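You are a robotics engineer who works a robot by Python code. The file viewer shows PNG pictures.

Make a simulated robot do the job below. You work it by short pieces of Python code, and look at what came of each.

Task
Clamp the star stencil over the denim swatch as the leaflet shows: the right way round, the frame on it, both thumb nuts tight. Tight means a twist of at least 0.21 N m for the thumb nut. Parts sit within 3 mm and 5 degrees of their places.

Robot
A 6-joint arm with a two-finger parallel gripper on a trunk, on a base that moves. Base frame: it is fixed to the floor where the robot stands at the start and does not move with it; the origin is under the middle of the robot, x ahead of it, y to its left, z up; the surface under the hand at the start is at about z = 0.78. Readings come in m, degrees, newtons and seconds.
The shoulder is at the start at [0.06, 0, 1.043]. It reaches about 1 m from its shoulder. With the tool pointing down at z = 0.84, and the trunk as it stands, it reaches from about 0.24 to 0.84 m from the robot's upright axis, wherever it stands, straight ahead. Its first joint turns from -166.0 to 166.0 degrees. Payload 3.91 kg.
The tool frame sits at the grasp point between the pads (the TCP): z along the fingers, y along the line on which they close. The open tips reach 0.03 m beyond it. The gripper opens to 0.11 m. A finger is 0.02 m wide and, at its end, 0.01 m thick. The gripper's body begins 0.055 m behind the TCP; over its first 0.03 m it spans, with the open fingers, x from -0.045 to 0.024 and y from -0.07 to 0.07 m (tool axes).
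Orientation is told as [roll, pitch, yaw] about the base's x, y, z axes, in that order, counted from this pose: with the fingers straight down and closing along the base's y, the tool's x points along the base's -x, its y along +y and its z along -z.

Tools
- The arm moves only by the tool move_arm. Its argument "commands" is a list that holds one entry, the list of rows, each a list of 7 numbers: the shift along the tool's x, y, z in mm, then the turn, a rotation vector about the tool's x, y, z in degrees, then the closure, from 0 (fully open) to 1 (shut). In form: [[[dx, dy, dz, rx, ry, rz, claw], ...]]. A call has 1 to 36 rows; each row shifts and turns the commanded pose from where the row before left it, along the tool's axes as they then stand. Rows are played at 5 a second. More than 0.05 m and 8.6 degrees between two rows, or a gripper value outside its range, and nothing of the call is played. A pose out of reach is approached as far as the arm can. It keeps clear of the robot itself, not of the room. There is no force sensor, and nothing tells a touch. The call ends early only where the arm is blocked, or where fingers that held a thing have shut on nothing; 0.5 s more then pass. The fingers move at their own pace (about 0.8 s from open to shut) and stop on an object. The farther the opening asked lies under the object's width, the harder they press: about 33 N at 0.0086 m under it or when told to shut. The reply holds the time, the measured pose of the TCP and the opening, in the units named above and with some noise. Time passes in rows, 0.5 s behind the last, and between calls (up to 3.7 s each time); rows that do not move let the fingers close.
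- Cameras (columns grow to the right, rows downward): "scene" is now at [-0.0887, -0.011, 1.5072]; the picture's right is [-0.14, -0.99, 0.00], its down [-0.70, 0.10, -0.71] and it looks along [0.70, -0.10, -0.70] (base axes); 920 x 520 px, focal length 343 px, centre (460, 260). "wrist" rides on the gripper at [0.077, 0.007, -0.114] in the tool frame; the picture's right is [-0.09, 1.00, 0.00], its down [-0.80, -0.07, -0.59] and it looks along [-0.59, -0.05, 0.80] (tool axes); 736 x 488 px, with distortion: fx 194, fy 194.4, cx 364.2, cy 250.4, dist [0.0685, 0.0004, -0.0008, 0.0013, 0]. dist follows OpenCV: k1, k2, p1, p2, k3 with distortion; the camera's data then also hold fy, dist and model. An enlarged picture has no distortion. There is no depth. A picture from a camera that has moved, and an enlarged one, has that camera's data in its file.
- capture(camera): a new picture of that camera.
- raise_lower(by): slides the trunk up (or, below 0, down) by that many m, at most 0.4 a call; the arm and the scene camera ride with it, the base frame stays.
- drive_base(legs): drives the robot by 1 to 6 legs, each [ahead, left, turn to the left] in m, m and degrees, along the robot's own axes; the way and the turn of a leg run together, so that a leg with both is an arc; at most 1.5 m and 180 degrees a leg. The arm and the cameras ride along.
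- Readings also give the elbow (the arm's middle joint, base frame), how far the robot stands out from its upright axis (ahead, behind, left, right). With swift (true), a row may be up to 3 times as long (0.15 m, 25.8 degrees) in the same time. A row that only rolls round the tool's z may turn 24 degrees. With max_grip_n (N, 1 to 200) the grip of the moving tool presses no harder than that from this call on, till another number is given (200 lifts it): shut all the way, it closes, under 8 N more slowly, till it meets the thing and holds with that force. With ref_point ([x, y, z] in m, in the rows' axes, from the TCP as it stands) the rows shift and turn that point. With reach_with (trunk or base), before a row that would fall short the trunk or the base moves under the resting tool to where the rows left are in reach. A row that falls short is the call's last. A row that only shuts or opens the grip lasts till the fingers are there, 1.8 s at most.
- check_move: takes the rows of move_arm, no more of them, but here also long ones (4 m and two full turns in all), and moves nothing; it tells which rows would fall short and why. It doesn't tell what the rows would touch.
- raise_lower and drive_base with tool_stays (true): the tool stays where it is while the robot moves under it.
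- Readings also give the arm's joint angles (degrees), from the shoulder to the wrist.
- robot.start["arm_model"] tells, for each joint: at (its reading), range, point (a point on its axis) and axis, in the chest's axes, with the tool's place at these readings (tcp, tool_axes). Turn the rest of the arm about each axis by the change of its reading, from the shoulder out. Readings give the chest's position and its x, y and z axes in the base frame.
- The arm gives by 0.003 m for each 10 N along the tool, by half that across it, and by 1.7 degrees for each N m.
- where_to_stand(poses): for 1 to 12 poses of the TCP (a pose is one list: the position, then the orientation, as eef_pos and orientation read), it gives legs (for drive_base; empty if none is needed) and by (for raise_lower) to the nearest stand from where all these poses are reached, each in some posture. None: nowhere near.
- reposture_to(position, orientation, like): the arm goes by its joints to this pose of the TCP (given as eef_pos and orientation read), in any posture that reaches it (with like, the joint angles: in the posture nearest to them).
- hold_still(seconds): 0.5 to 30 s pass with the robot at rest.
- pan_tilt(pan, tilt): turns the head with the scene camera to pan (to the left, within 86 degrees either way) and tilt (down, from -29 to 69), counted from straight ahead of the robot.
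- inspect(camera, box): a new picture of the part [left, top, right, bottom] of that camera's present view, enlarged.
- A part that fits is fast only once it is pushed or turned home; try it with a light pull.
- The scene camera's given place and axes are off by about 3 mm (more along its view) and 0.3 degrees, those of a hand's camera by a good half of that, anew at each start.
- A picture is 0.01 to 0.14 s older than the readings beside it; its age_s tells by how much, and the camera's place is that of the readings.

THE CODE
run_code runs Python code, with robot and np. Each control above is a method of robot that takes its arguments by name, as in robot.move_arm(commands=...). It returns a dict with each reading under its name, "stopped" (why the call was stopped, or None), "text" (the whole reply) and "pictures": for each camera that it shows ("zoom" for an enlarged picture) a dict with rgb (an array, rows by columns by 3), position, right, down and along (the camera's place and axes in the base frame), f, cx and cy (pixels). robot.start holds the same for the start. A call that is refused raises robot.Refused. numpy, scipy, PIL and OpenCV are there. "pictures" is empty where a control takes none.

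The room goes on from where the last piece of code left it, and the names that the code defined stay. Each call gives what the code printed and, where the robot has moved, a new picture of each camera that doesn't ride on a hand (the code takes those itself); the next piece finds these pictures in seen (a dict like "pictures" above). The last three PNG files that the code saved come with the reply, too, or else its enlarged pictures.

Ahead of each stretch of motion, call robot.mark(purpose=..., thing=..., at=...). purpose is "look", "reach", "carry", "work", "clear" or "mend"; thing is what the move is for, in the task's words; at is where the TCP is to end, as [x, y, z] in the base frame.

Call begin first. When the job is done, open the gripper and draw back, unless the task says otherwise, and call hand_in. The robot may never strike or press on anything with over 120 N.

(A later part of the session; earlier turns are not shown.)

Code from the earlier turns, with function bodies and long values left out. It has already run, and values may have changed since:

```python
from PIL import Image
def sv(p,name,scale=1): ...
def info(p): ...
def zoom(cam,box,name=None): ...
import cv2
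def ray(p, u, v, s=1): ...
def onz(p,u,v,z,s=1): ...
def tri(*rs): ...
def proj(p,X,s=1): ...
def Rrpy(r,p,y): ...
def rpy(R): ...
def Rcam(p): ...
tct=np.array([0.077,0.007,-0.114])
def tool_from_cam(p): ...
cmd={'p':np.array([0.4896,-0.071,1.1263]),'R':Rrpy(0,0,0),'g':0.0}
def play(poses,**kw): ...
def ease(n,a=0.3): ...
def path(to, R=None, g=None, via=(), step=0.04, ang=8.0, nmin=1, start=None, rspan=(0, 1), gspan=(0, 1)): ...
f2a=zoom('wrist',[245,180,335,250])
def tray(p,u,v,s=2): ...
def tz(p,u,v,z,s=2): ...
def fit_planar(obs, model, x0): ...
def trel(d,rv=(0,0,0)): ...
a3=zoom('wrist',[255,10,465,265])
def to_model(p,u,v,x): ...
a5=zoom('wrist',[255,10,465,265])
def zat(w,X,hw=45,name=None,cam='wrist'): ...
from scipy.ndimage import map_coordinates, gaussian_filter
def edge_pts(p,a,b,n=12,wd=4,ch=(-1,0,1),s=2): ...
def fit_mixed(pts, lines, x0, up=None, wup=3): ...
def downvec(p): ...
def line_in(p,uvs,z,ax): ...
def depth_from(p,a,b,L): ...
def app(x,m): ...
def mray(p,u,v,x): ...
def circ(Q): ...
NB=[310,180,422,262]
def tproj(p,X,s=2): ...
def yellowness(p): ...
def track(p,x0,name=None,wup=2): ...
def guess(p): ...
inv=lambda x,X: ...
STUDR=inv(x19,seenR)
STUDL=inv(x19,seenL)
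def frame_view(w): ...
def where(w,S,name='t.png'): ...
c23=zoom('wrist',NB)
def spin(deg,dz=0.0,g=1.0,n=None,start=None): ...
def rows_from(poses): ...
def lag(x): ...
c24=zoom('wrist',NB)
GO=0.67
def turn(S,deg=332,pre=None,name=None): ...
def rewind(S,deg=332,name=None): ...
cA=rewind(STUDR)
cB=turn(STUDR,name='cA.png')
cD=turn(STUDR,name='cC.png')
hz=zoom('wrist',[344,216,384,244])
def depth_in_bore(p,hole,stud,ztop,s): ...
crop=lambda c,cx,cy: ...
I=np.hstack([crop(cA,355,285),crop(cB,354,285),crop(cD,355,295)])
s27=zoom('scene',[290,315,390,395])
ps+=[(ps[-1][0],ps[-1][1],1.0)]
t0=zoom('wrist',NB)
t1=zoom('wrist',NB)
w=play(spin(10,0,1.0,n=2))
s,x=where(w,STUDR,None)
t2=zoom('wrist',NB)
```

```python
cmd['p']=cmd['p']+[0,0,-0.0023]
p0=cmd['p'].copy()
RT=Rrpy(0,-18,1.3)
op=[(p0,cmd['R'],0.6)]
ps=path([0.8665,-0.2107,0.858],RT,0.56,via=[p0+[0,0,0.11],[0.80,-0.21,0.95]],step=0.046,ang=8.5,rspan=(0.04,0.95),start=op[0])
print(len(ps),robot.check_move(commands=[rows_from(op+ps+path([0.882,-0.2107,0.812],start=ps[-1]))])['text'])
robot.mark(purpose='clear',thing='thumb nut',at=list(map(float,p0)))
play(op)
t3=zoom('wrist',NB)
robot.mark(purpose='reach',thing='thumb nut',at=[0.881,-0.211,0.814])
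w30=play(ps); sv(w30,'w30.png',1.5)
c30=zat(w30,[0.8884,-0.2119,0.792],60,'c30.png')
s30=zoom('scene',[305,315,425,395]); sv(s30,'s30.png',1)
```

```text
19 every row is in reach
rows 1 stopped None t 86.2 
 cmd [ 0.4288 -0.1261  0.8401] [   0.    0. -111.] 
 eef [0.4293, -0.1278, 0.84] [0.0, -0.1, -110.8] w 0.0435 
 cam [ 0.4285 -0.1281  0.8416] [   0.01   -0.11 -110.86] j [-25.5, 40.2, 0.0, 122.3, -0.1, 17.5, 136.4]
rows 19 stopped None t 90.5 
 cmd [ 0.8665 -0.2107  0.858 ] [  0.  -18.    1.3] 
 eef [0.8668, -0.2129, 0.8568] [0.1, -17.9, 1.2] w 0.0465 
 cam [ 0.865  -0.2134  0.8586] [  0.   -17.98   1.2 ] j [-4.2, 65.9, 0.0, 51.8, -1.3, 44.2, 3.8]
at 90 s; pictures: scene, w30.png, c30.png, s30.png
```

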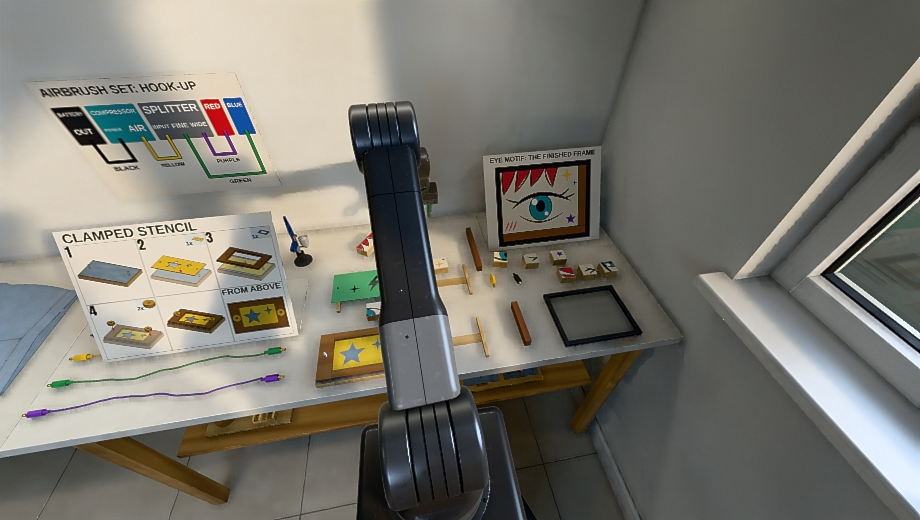

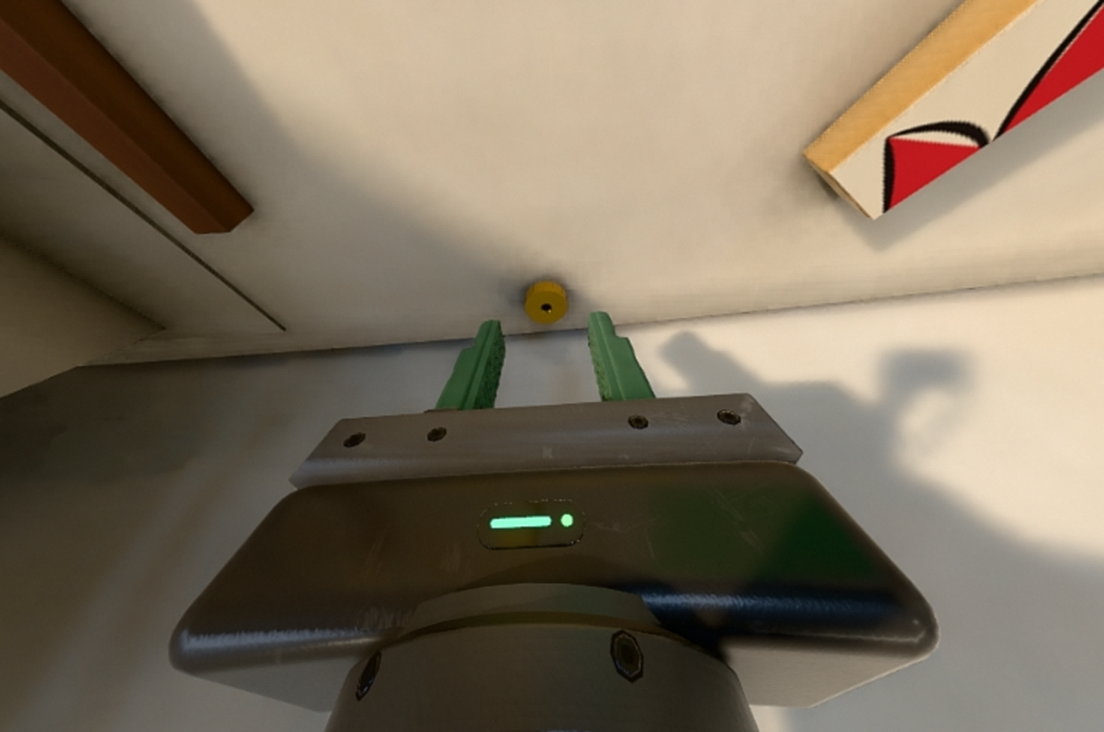

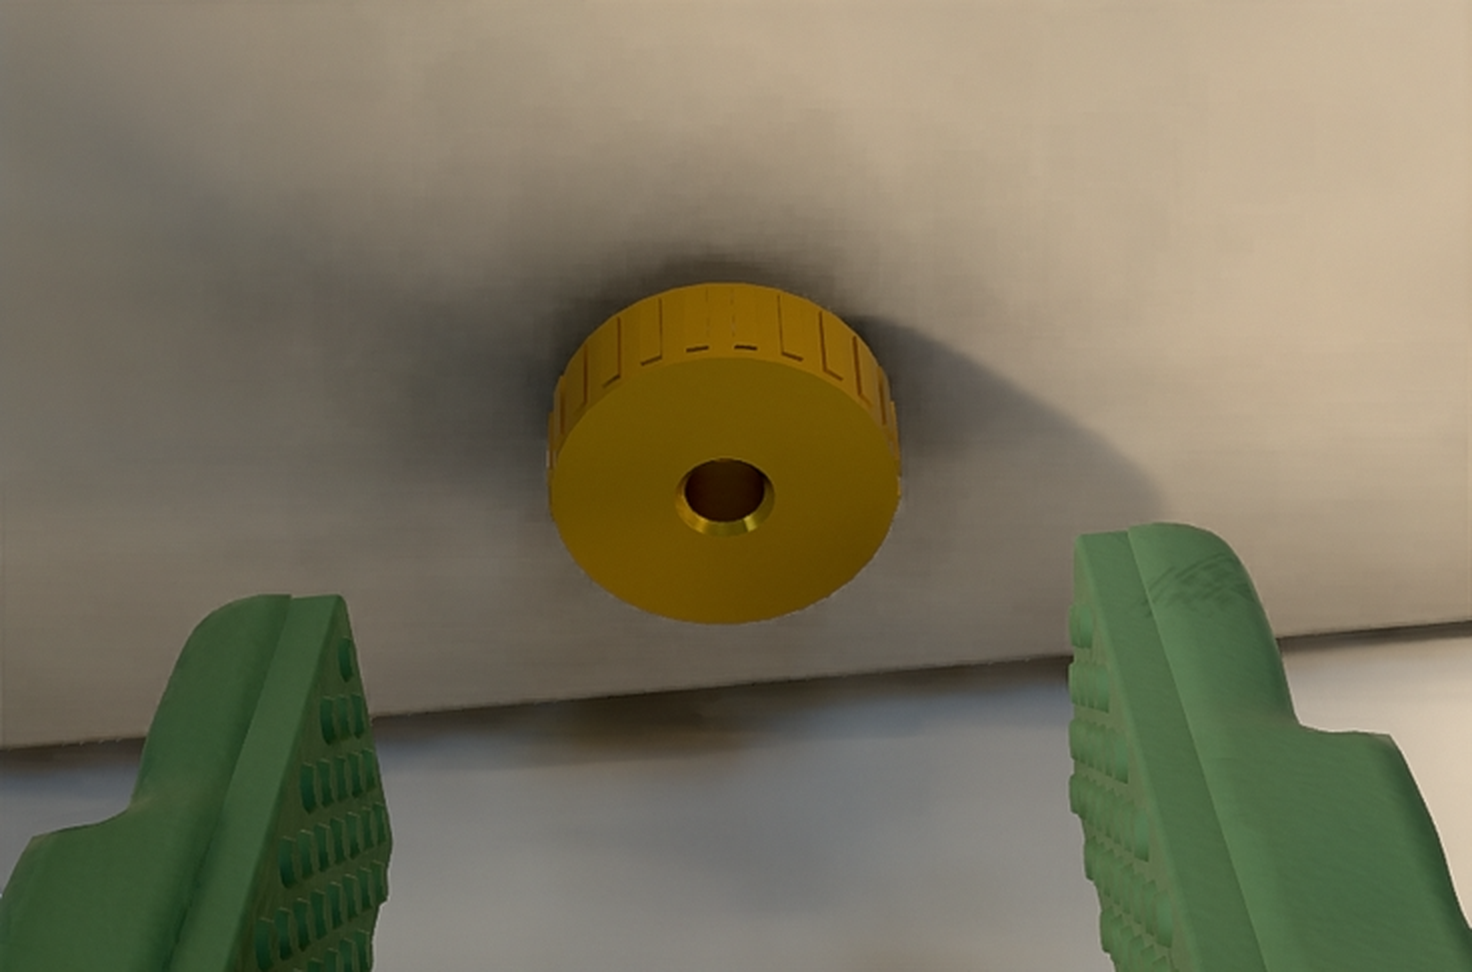

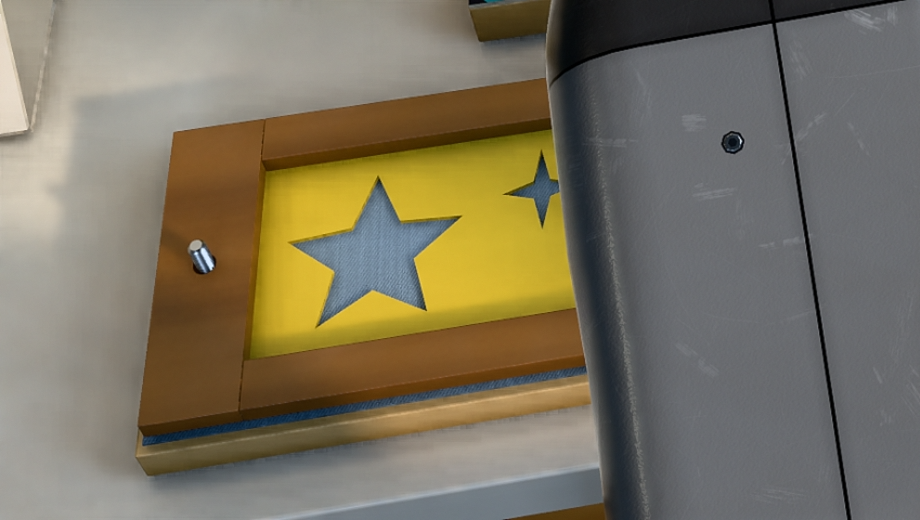

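```python
def nut_pose(p,rim,hole,nrm,D=0.0279):
    # top-face centre in the tool frame from the rim's size
    e1=np.cross([0,1,0],nrm); e1/=np.linalg.norm(e1); e2=np.cross(nrm,e1)
    Q=np.array([[ (d@e1)/(d@nrm),(d@e2)/(d@nrm)] for d in (tray(p,*uv) for uv in rim)])
    c,dia,sd=circ(Q); h=D/dia; d=tray(p,*hole)
    return tct+h*(nrm+c[0]*e1+c[1]*e2),tct+d*h/(d@nrm),sd*h
nrm=downvec(c30)
rim=[(722,356),(551,492),(900,488),(728,624),(603,397),(846,396),(600,585),(852,582)]
a,b,sd=nut_pose(c30,rim,(725,496.5),nrm); print(a,b,sd,nrm)
tp,tR=tool_from_cam(c30); print(tp+tR@b)
print(tri(ray(c30,725,496.5,2),ray(f2a,503,375,2),ray(a3,241,893,2),ray(a5,304,800,2)))
X=onz(c30,725,496.5,0.794,2); print(tR.T@(X-tp))
print('edge',onz(c30,736,686,0.780,2))
print('knurl centre',b+nrm*0.0045)
```

```text
[-0.0013 -0.0003  0.0673] [-0.0011 -0.0003  0.0673] 0.00011843081015581767 [ 0.3086 -0.0001  0.9512]
[ 0.8869 -0.2132  0.795 ]
(array([ 0.8883, -0.2128,  0.7937]), [0.49, 1.01, 0.84, 0.74])
[-0.0016 -0.0003  0.0685]
edge [ 0.9238 -0.2141  0.78  ]
knurl centre [ 0.0003 -0.0003  0.0715]
at 90 s; pictures: none, as the robot has not moved
```

```python
q,Q=trel([0.0003,0.0,0.045])
ps=path(q,Q,0.6,step=0.016)
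ps+=[(q,Q,0.6),(q,Q,1.0)]
w31=play(ps)
c31=zoom('wrist',NB); sv(c31,'c31.png',2)
```

```text
rows 6 stopped None t 93.1 
 cmd [ 0.8801 -0.2104  0.8151] [  0.  -18.    1.3] 
 eef [0.8809, -0.2122, 0.8143] [0.0, -17.7, 1.2] w 0.0261 
 cam [ 0.8792 -0.2128  0.816 ] [ -0.04 -17.8    1.22] j [-4.2, 71.5, 0.0, 47.4, -1.3, 43.4, 3.8]
at 93 s; pictures: scene, c31.png
```

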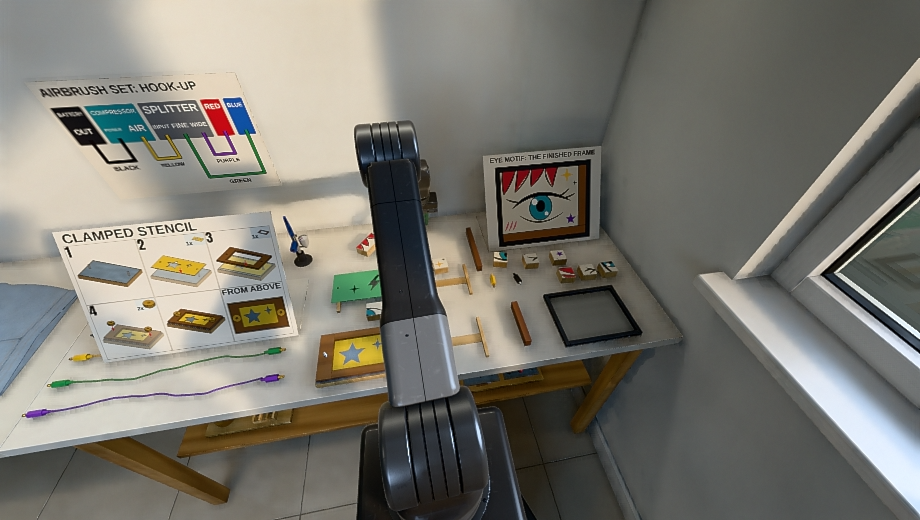

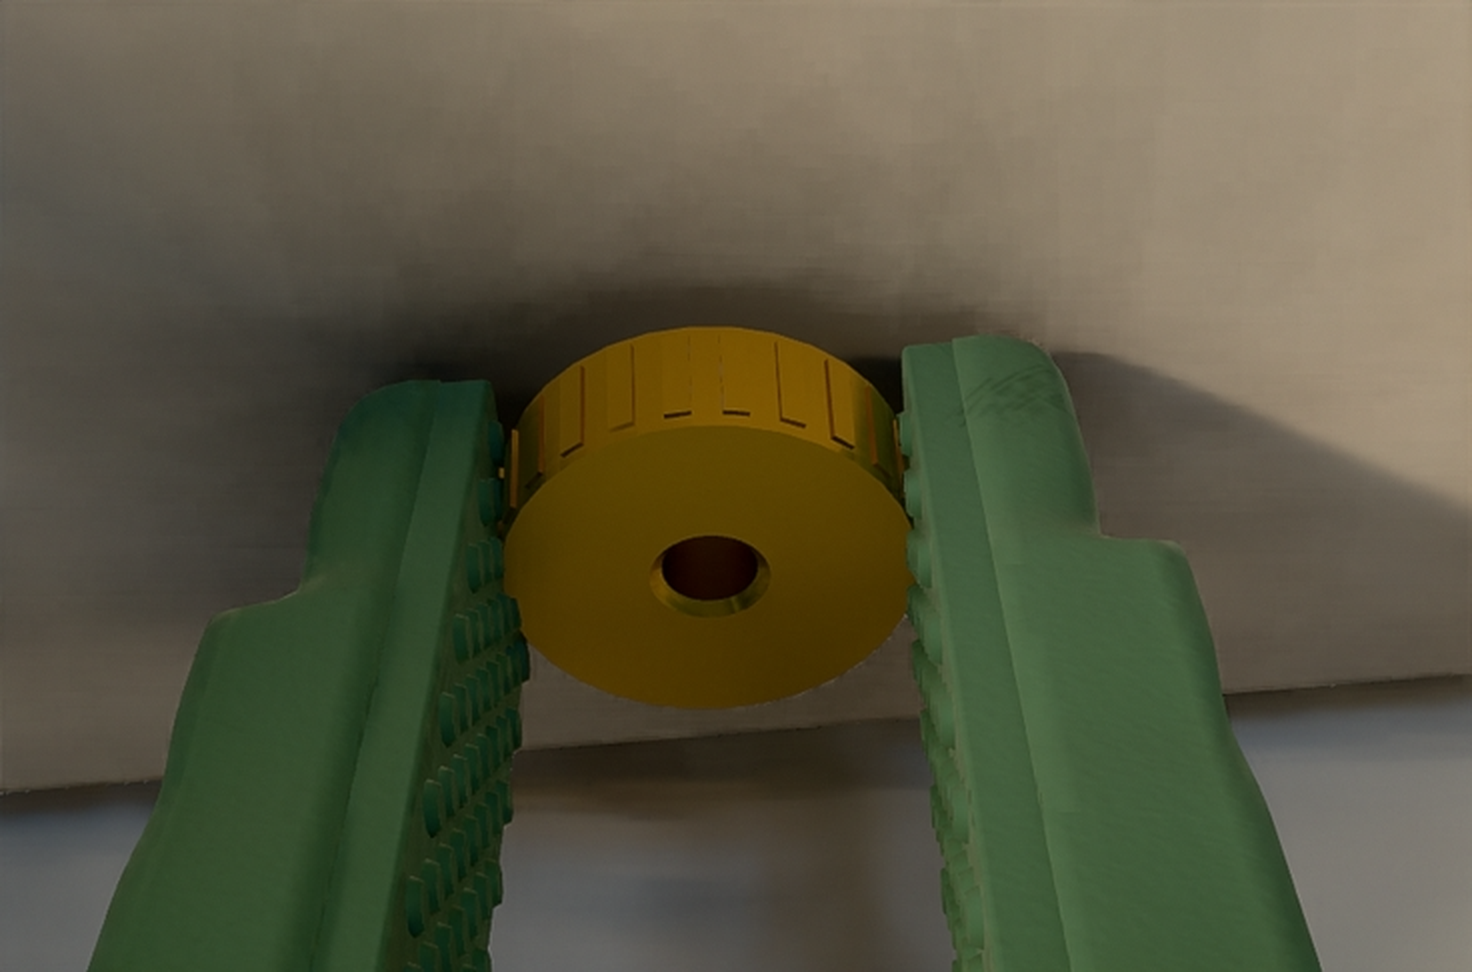

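```python
NRM=downvec(c31)
rim=[(706,425),(713,709),(560,468),(858,468),(560,665),(860,664),(503,568),(915,566)]
a,NT,sd=nut_pose(c31,rim,(710,575.5),NRM); print(a,NT,sd,np.degrees(np.arcsin(NRM[0])))
RE=Rrpy(0,-17.8,210)
goal=np.array([0.423,0.030,0.816+0.014+0.018])-RE@NT
p0=cmd['p'].copy()
pp=path(goal,via=[p0+[-0.035,0,0.11],[0.47,-0.03,0.95]],nmin=31,step=0.05)
n=len(pp); 
wv=np.ones(n); wv[:4]=0; wv[4]=0.35; wv[5]=0.7; wv[-1]=0.25; wv[-2]=0.65
fr=np.cumsum(wv)/wv.sum()
ps=[(q,Rrpy(0,-18+0.2*f,1.3+208.7*f),1.0) for (q,_,_),f in zip(pp,fr)]
rw=np.array(rows_from(ps)); print(n,np.linalg.norm(rw[:,3:6],axis=1).max(),np.linalg.norm(rw[:,:3],axis=1).max())
body=np.array([[x,y,z] for x in(-0.05,0.03) for y in (-0.07,0.07) for z in (-0.055,-0.2)]+[[0.10,y,-0.11] for y in(-0.03,0.04)])
print('max x of hand',[round(float((q+body@Q.T)[:,0].max()),3) for q,Q,_ in ps[:14]])
print(goal,robot.check_move(commands=[rows_from(ps+path(goal-[0,0,0.027],start=ps[-1]))])['text'])
```

```text
[-0.0015 -0.0005  0.022 ] [-0.0013 -0.0005  0.0219] 0.00016163633999236688 17.801396669347675
31 8.36473925741263 22.452178193747702
max x of hand [0.911, 0.908, 0.903, 0.895, 0.887, 0.879, 0.871, 0.861, 0.848, 0.834, 0.817, 0.799, 0.78, 0.759]
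[0.4301 0.0336 0.8685] every row is in reach
at 93 s; pictures: scene
```

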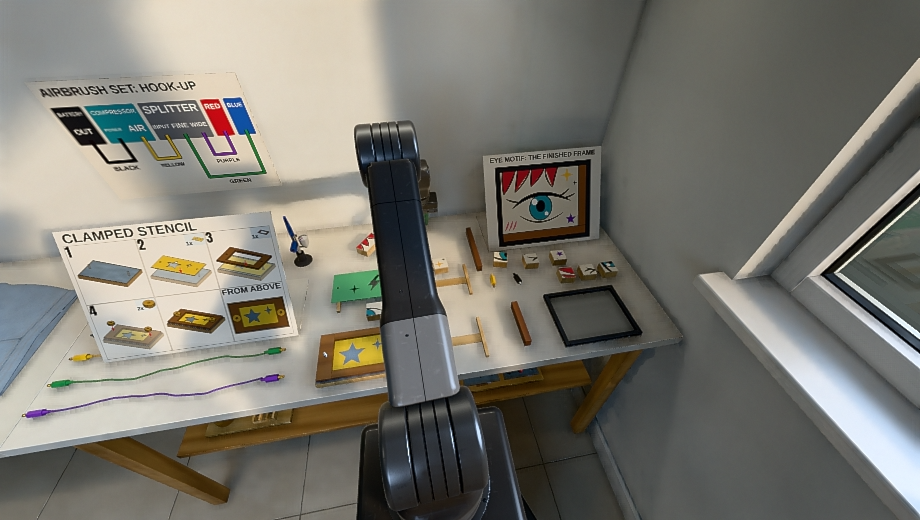

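```python
robot.mark(purpose='carry',thing='thumb nut',at=[0.430,0.034,0.843])
w32=play(ps); sv(w32,'w32.png',2)
BOARD=(np.array([0.4235,-0.0495,0.806]),Rrpy(0,0,91.93))
s,x=where(w32,STUDL)
c32=zoom('wrist',[310,160,422,262]); sv(c32,'c32.png',2)
```

```text
rows 31 stopped None t 100.3 
 cmd [0.4301 0.0336 0.8685] [   0.   -17.8 -150. ] 
 eef [0.4285, 0.0312, 0.867] [0.0, -18.0, -149.8] w 0.0261 
 cam [0.4293 0.0316 0.8687] [   0.16  -17.9  -149.87] j [-44.9, 44.3, 0.0, 99.1, 5.6, 54.0, -169.2]
 stud top in tool (mm) [ 8.46 -1.03 50.55] normal [17.57 -0.17] spin 117.06 [10, 7, 18, 9] 0.032 | board [ 0.4243 -0.0492  0.807 ] 91.91
at 100 s; pictures: scene, w32.png, t.png, c32.png
```

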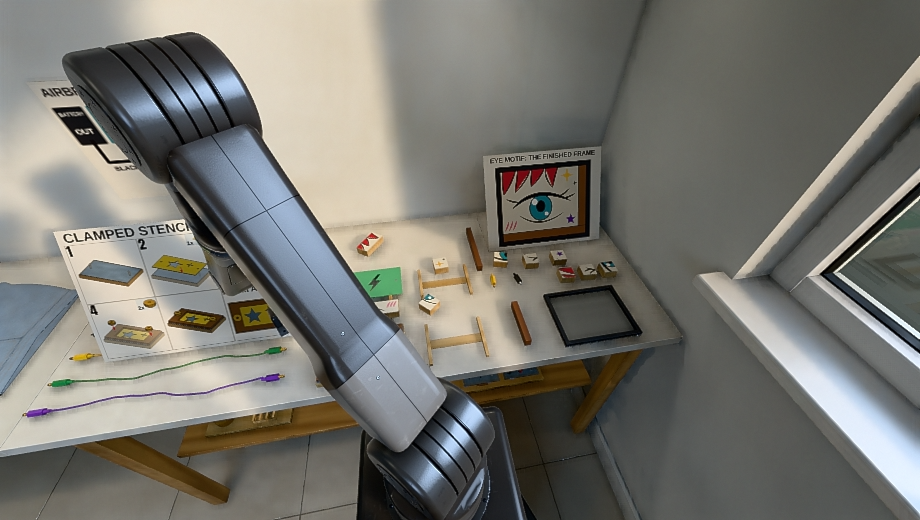

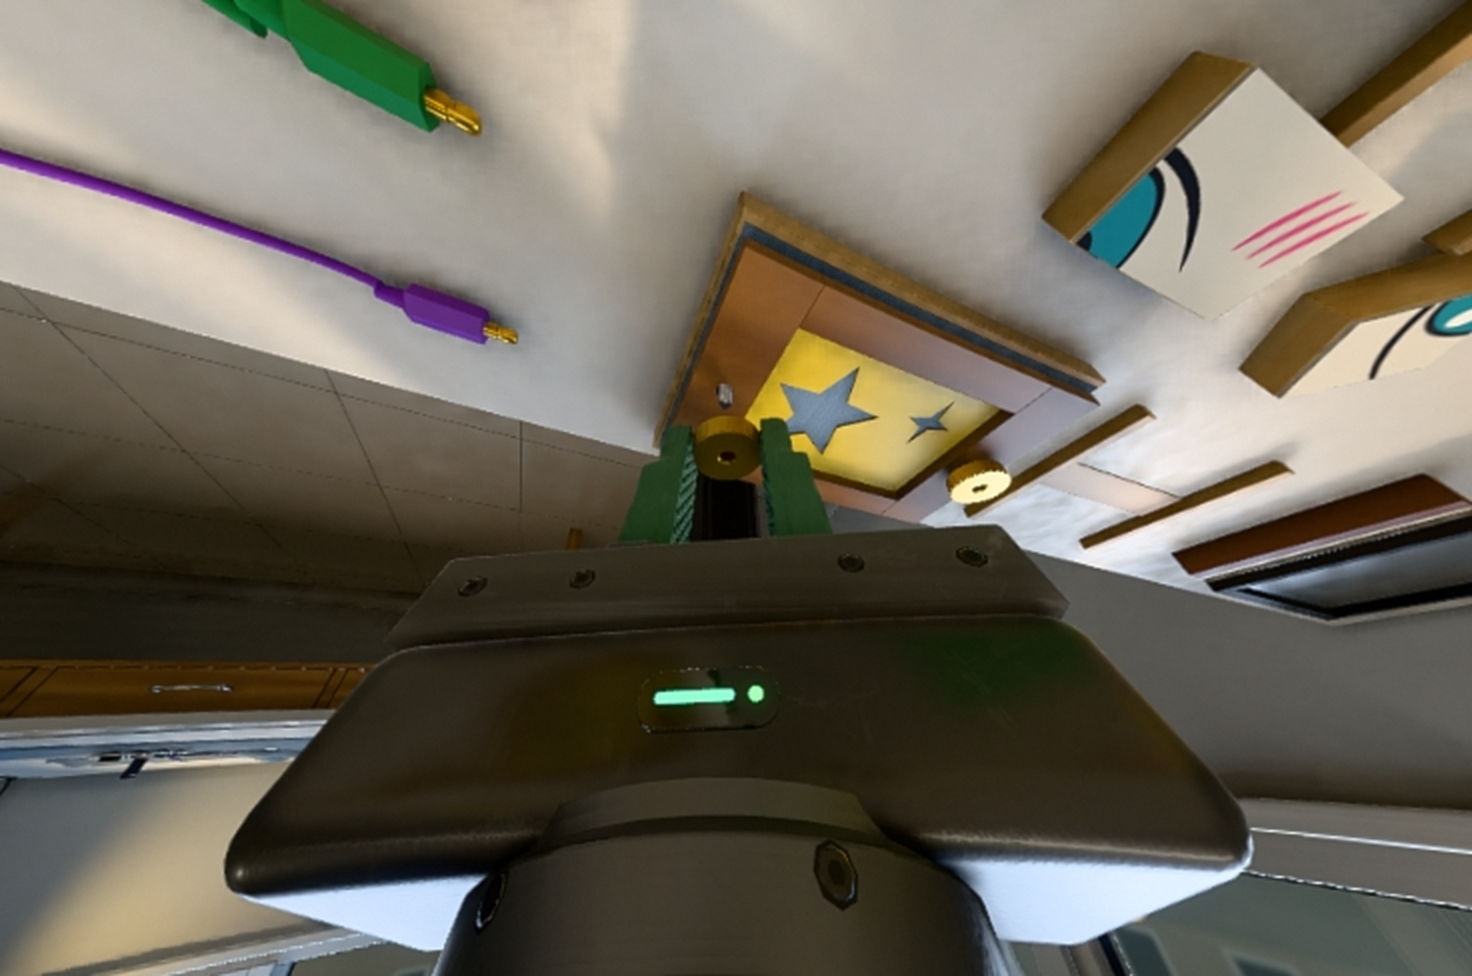

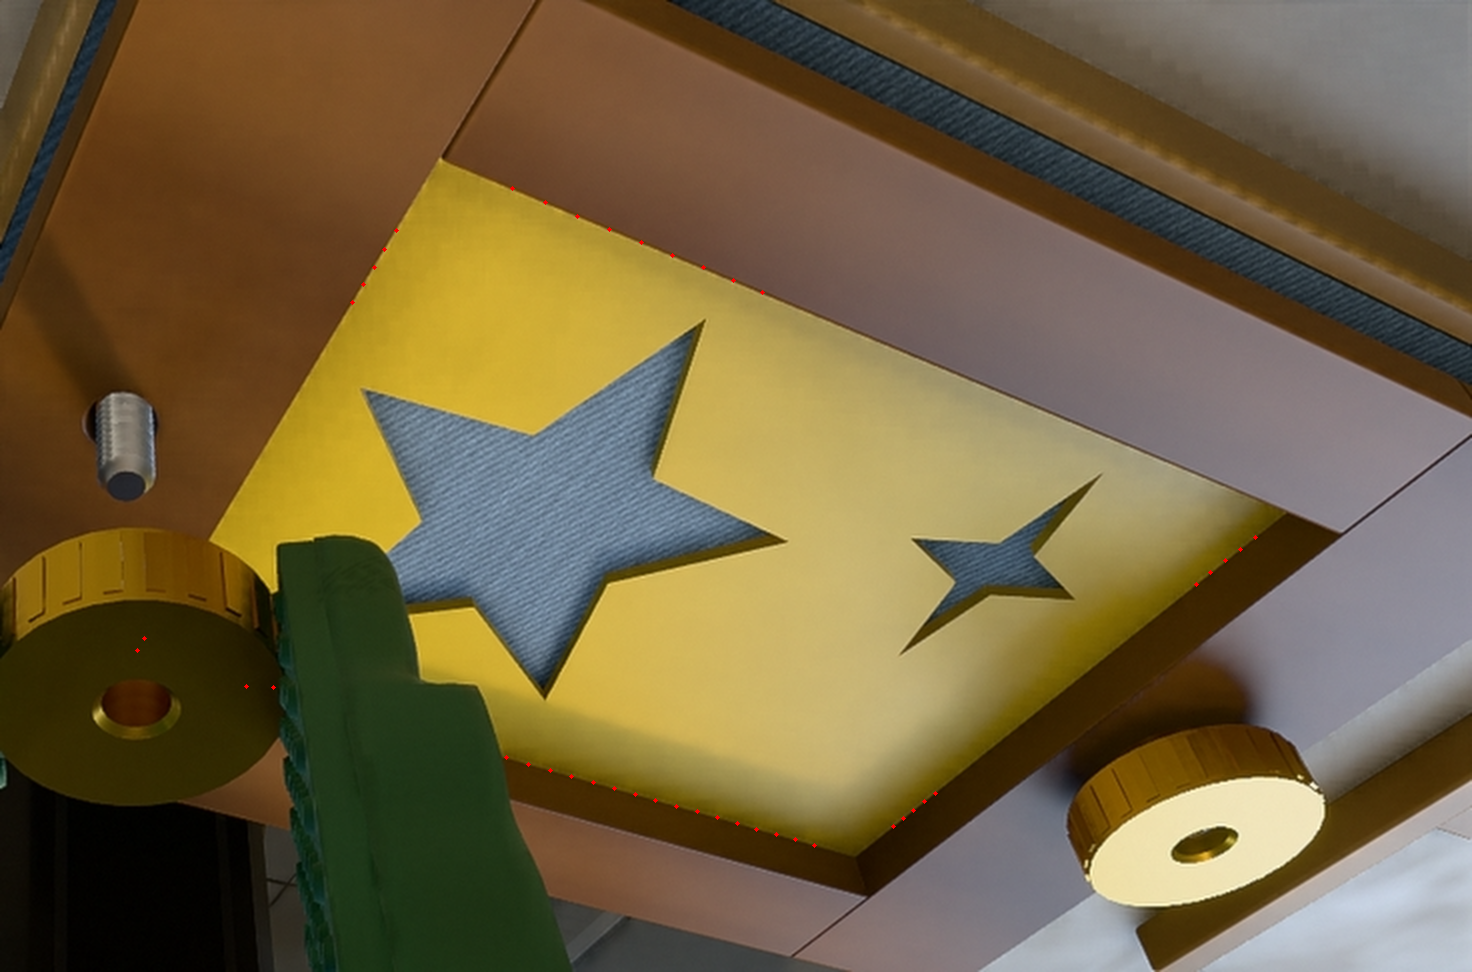

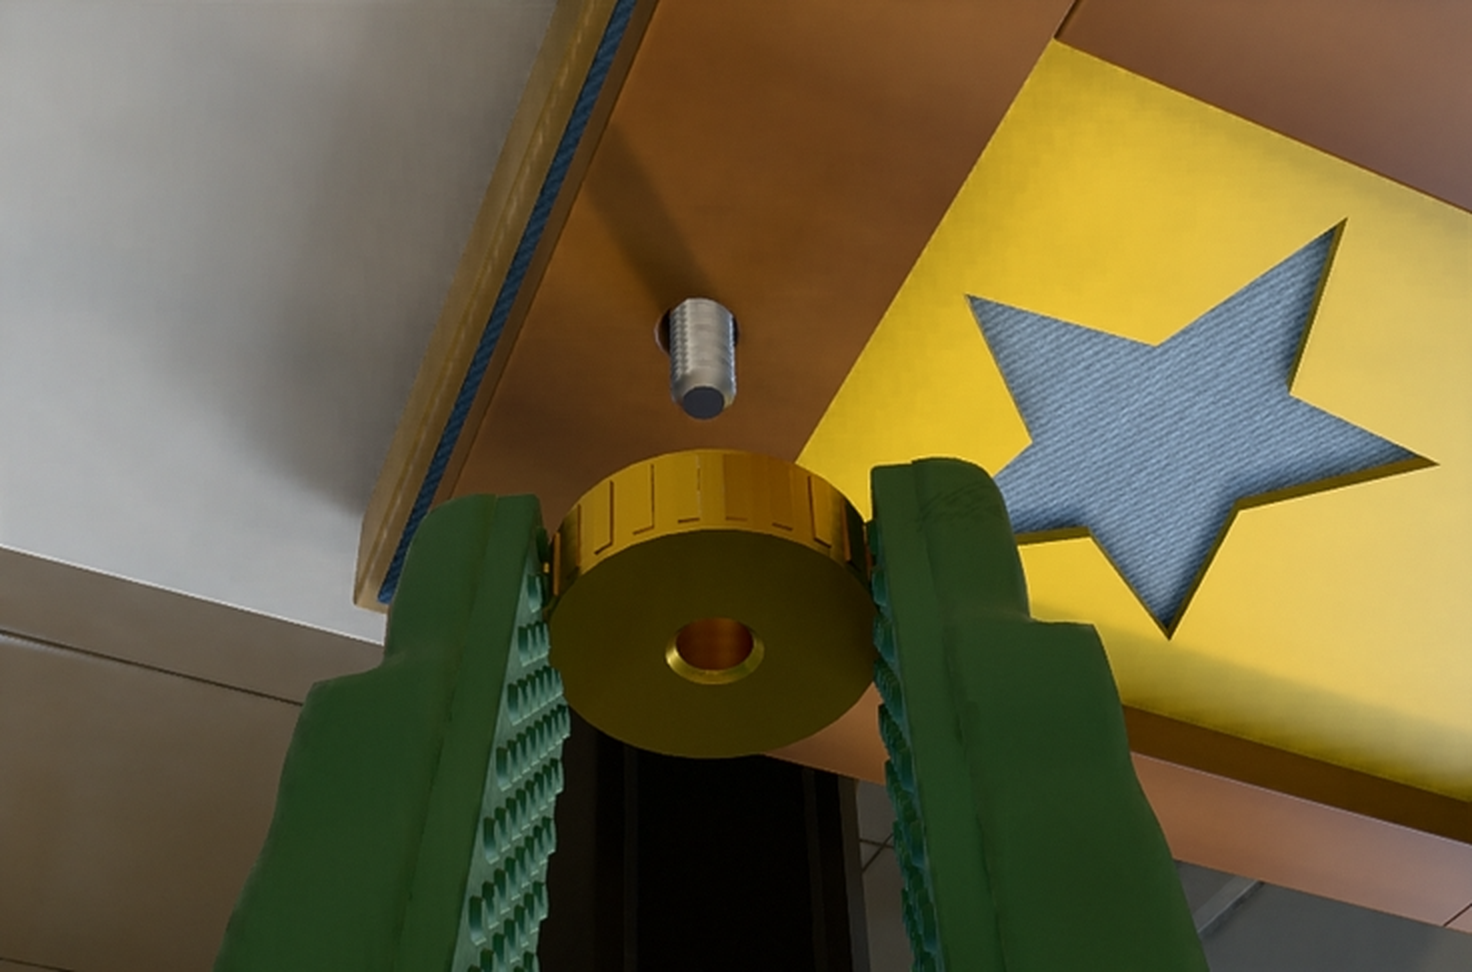

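```python
def fit_nut(p,c0,nrm,D,angs=None):
    im=gaussian_filter(p['rgb'].astype(float),(0.7,0.7,0))
    e1=np.cross([0,1,0],nrm); e1/=np.linalg.norm(e1); e2=np.cross(nrm,e1); uvs=[]
    for a in np.radians(np.r_[-60:61:3,120:241:3]):
        u=np.cos(a)*e1+np.sin(a)*e2; c=tproj(p,c0+u*D/2,1); nn=tproj(p,c0+u*(D/2+0.001),1)-c; nn/=np.linalg.norm(nn)
        ks=np.arange(-2.5,2.51,0.1)
        g=sum(np.gradient(map_coordinates(im[...,k],[c[1]+ks*nn[1],c[0]+ks*nn[0]],order=3,prefilter=False))**2 for k in range(3))
        k=ks[np.argmax(g)]
        if abs(k)<2.3: uvs.append((c+k*nn+.5)*2-.5)
    Q=np.array([[(d@e1)/(d@nrm),(d@e2)/(d@nrm)] for d in (tray(p,*uv) for uv in uvs)])
    c,dia,sd=circ(Q); r=np.abs(np.linalg.norm(Q-c,axis=1)-dia/2); c,dia,sd=circ(Q[r<2*sd]); h=D/dia
    return tct+h*(nrm+c[0]*e1+c[1]*e2),round(sd*h*1000,3),len(Q)
print('first nut on stud',fit_nut(c23,np.array([-0.0004,-0.0005,0.0222]),np.array([-0.004,-0.002,1]),0.028),fit_nut(c24,np.array([-0.0004,-0.0005,0.0222]),np.array([0,0,1.]),0.028))
c32b=zoom('wrist',NB)
for p in (c31,c32,c32b): print('second',fit_nut(p,NT,NRM,0.028))
p=frame_view(w32); x32,n,e=track(p,guess(p))
def to_model_z(p,u,v,x,z):
    o,d=mray(p,u,v,x); return o+d*(z-o[2])/d[2]
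print('stud seen',to_model_z(c32,703,402.5,x32,-0.011),STUDL,'hole',to_model_z(c32,697,332,x32,0))
for z in(-0.013,-0.014,-0.015): print('nut 1 top',to_model_z(p,1205,844,x32,z),STUDR)
def off(s):
    d=s-NT; return d-NRM*(d@NRM), d@NRM
print(off(app(x32,STUDL)),off(app(x32,to_model_z(c32,703,402.5,x32,-0.011))))
```

```text
first nut on stud (array([-0.0008, -0.0005,  0.0228]), np.float64(0.032), 76) (array([-0.0006, -0.0005,  0.0224]), np.float64(0.021), 79)
second (array([-0.0015, -0.0005,  0.022 ]), np.float64(0.04), 78)
second (array([-0.0014, -0.0006,  0.0221]), np.float64(0.037), 78)
second (array([-0.0014, -0.0005,  0.022 ]), np.float64(0.039), 82)
stud seen [-0.0777 -0.0008 -0.011 ] [-0.0778 -0.0006 -0.011 ] hole [-0.0777  0.      0.    ]
nut 1 top [ 0.0791 -0.0001 -0.013 ] [ 0.078  -0.0006 -0.011 ]
nut 1 top [ 0.0776 -0.0009 -0.014 ] [ 0.078  -0.0006 -0.011 ]
nut 1 top [ 0.0761 -0.0017 -0.015 ] [ 0.078  -0.0006 -0.011 ]
(array([ 0.0004, -0.0005, -0.0001]), np.float64(0.030408366095516805)) (array([ 0.0005, -0.0003, -0.0002]), np.float64(0.030411769296102245))
at 100 s; pictures: 233_zoom.png, 234_zoom.png
```

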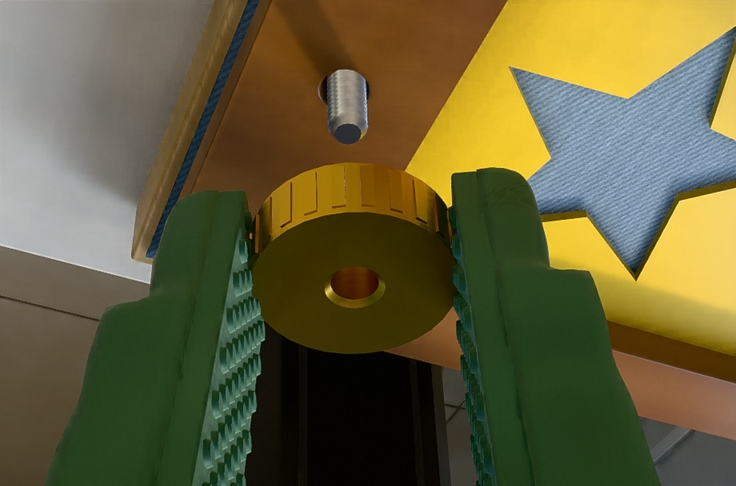

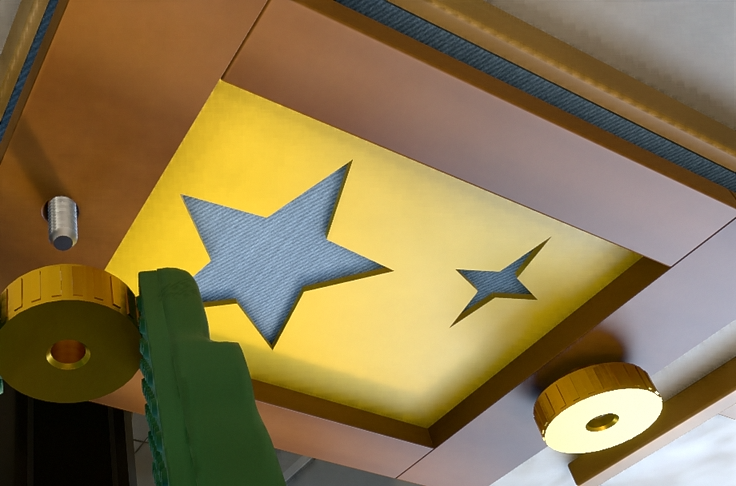

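```python
q,Q=trel(np.array([0.0003,-0.0003,-0.0001])+NRM*0.0152)
w33=play(path(q,Q,step=0.008))
s,x=where(w33,STUDL,None); print(off(s))
c33=zoom('wrist',NB); sv(c33,'c33.png',1.5)
```

```text
rows 2 stopped None t 101.2 
 cmd [0.4303 0.034  0.8533] [   0.   -17.8 -150. ] 
 eef [0.4314, 0.0306, 0.8521] [0.0, -17.9, -149.8] w 0.0261 
 cam [0.4279 0.0312 0.8533] [   0.07  -17.95 -149.92] j [-44.9, 46.2, 0.0, 99.0, 5.7, 52.1, -169.4]
 stud top in tool (mm) [ 3.27 -1.04 36.85] normal [17.51 -0.14] spin 117.08 [10, 8, 17, 6] 0.039 | board [ 0.4221 -0.0499  0.8062] 91.83
(array([-0.0002, -0.0006,  0.0001]), np.float64(0.015601924290321726))
at 101 s; pictures: scene, c33.png
```

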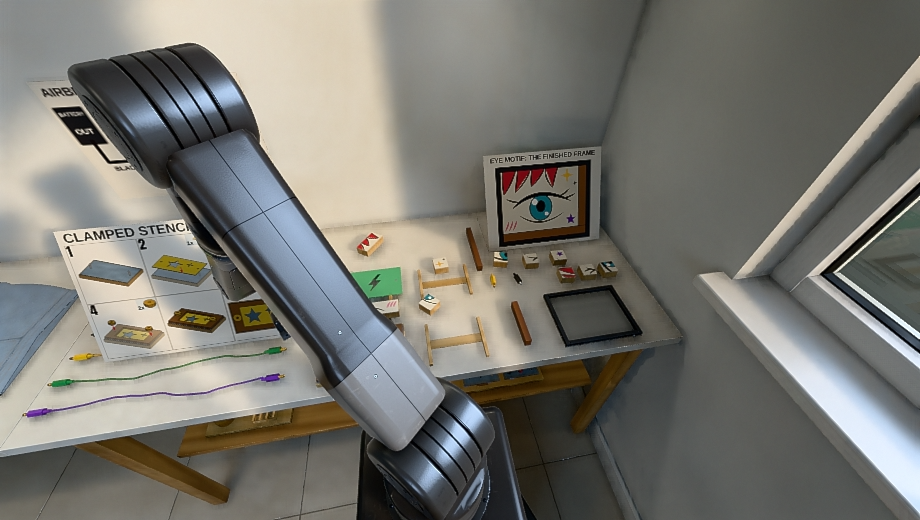

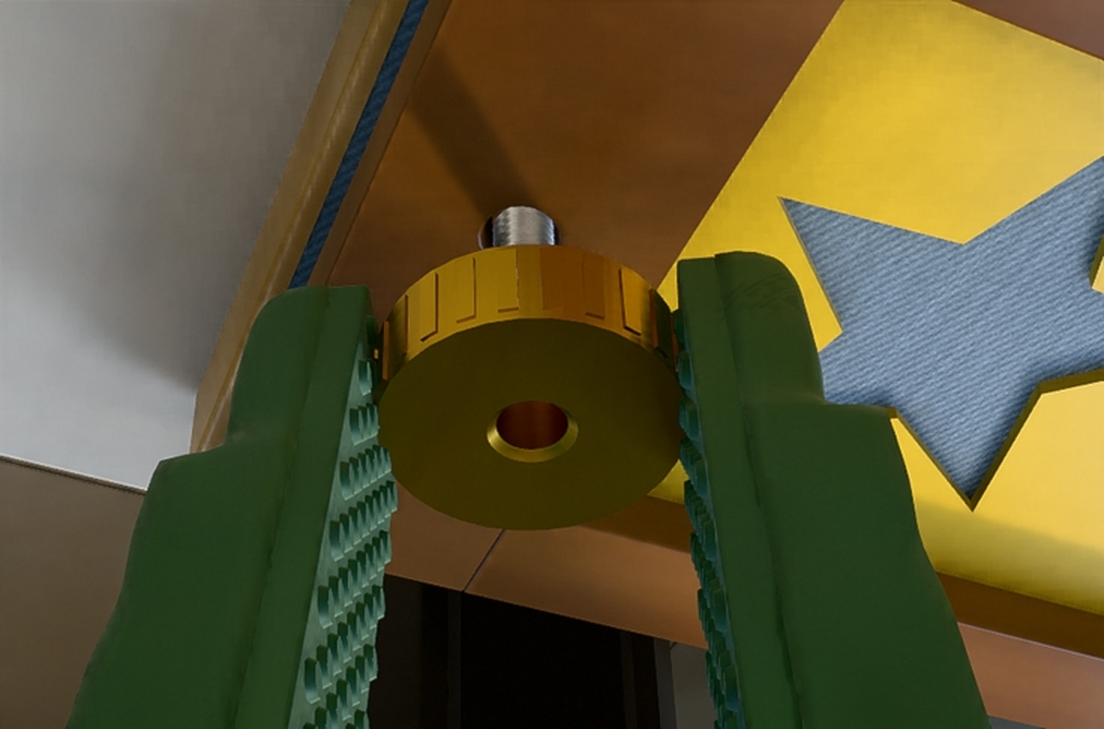

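```python
c=np.array([-0.0001,-0.0004,0.0])
w34=play([(trel(c+NRM*d)[0],cmd['R'],1.0) for d in (0.0006,0.002,0.0045,0.0072,0.0094)])
s,x=where(w34,STUDL,None); print(off(s))
c34=zoom('wrist',NB); sv(c34,'c34.png',1.5)
```

```text
rows 5 stopped None t 102.6 
 cmd [0.43   0.0343 0.8439] [   0.   -17.8 -150. ] 
 eef [0.4289, 0.0321, 0.843] [0.1, -18.1, -150.0] w 0.0261 
 cam [0.4287 0.0326 0.8441] [   0.05  -18.14 -149.93] j [-44.9, 47.5, 0.0, 98.9, 5.8, 51.1, -169.4]
 stud top in tool (mm) [ 1.26 -0.7  27.95] normal [17.66 -0.17] spin 117.02 [10, 5, 20, 5] 0.039 | board [ 0.4237 -0.0484  0.8062] 91.85
(array([ 0.0006, -0.0002, -0.0002]), np.float64(0.0065121088268709345))
at 103 s; pictures: scene, c34.png
```

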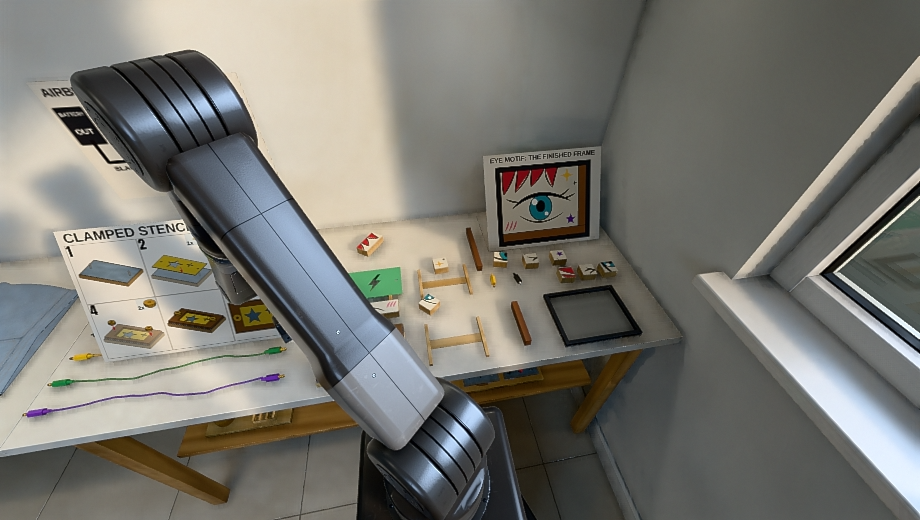

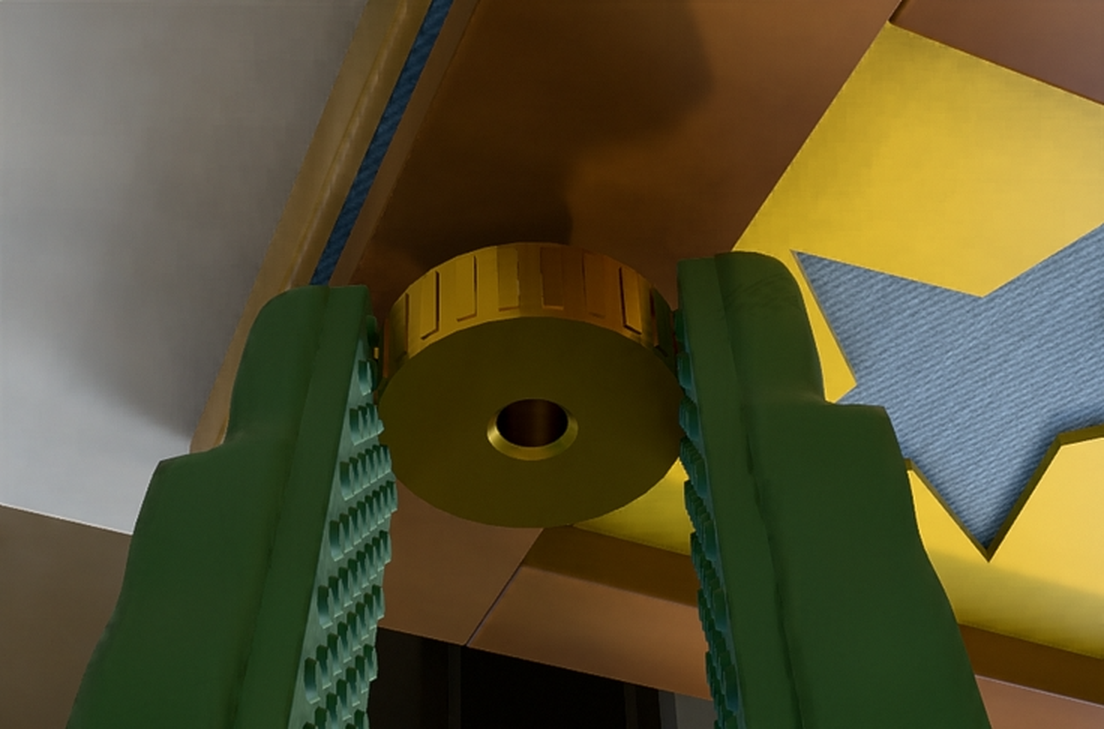

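```python
stud=cmd['p']+cmd['R']@np.array([0.0011,-0.0006,0.028])+[0,0,0.0003]
RV=Rrpy(0,0,212); pv=stud-RV@np.array([-0.0004,-0.00045,0.0293]); print(pv)
robot.mark(purpose='reach',thing='thumb nut',at=list(map(float,pv)))
op=[(cmd['p'],cmd['R'],0.65)]
w35=play(op+path(pv,RV,GO,start=op[0],ang=8))
s,x=where(w35,STUDL)
c35=zoom('wrist',NB); sv(c35,'c35.png',2)
```

```text
[0.4238 0.0309 0.8465]
rows 4 stopped None t 104.7 
 cmd [0.4238 0.0309 0.8465] [   0.    0. -148.] 
 eef [0.4225, 0.0291, 0.8454] [0.0, -0.1, -147.8] w 0.0354 
 cam [0.4218 0.0303 0.846 ] [   0.14    0.06 -147.75] j [-47.9, 41.9, 0.0, 111.9, -0.3, 26.2, -164.0]
 stud top in tool (mm) [-0.76 -0.02 29.65] normal [-0.06 -0.26] spin 120.22 [5, 10, 8, 11] 0.023 | board [ 0.4233 -0.048   0.8052] 92.03
at 105 s; pictures: scene, t.png, c35.png
```

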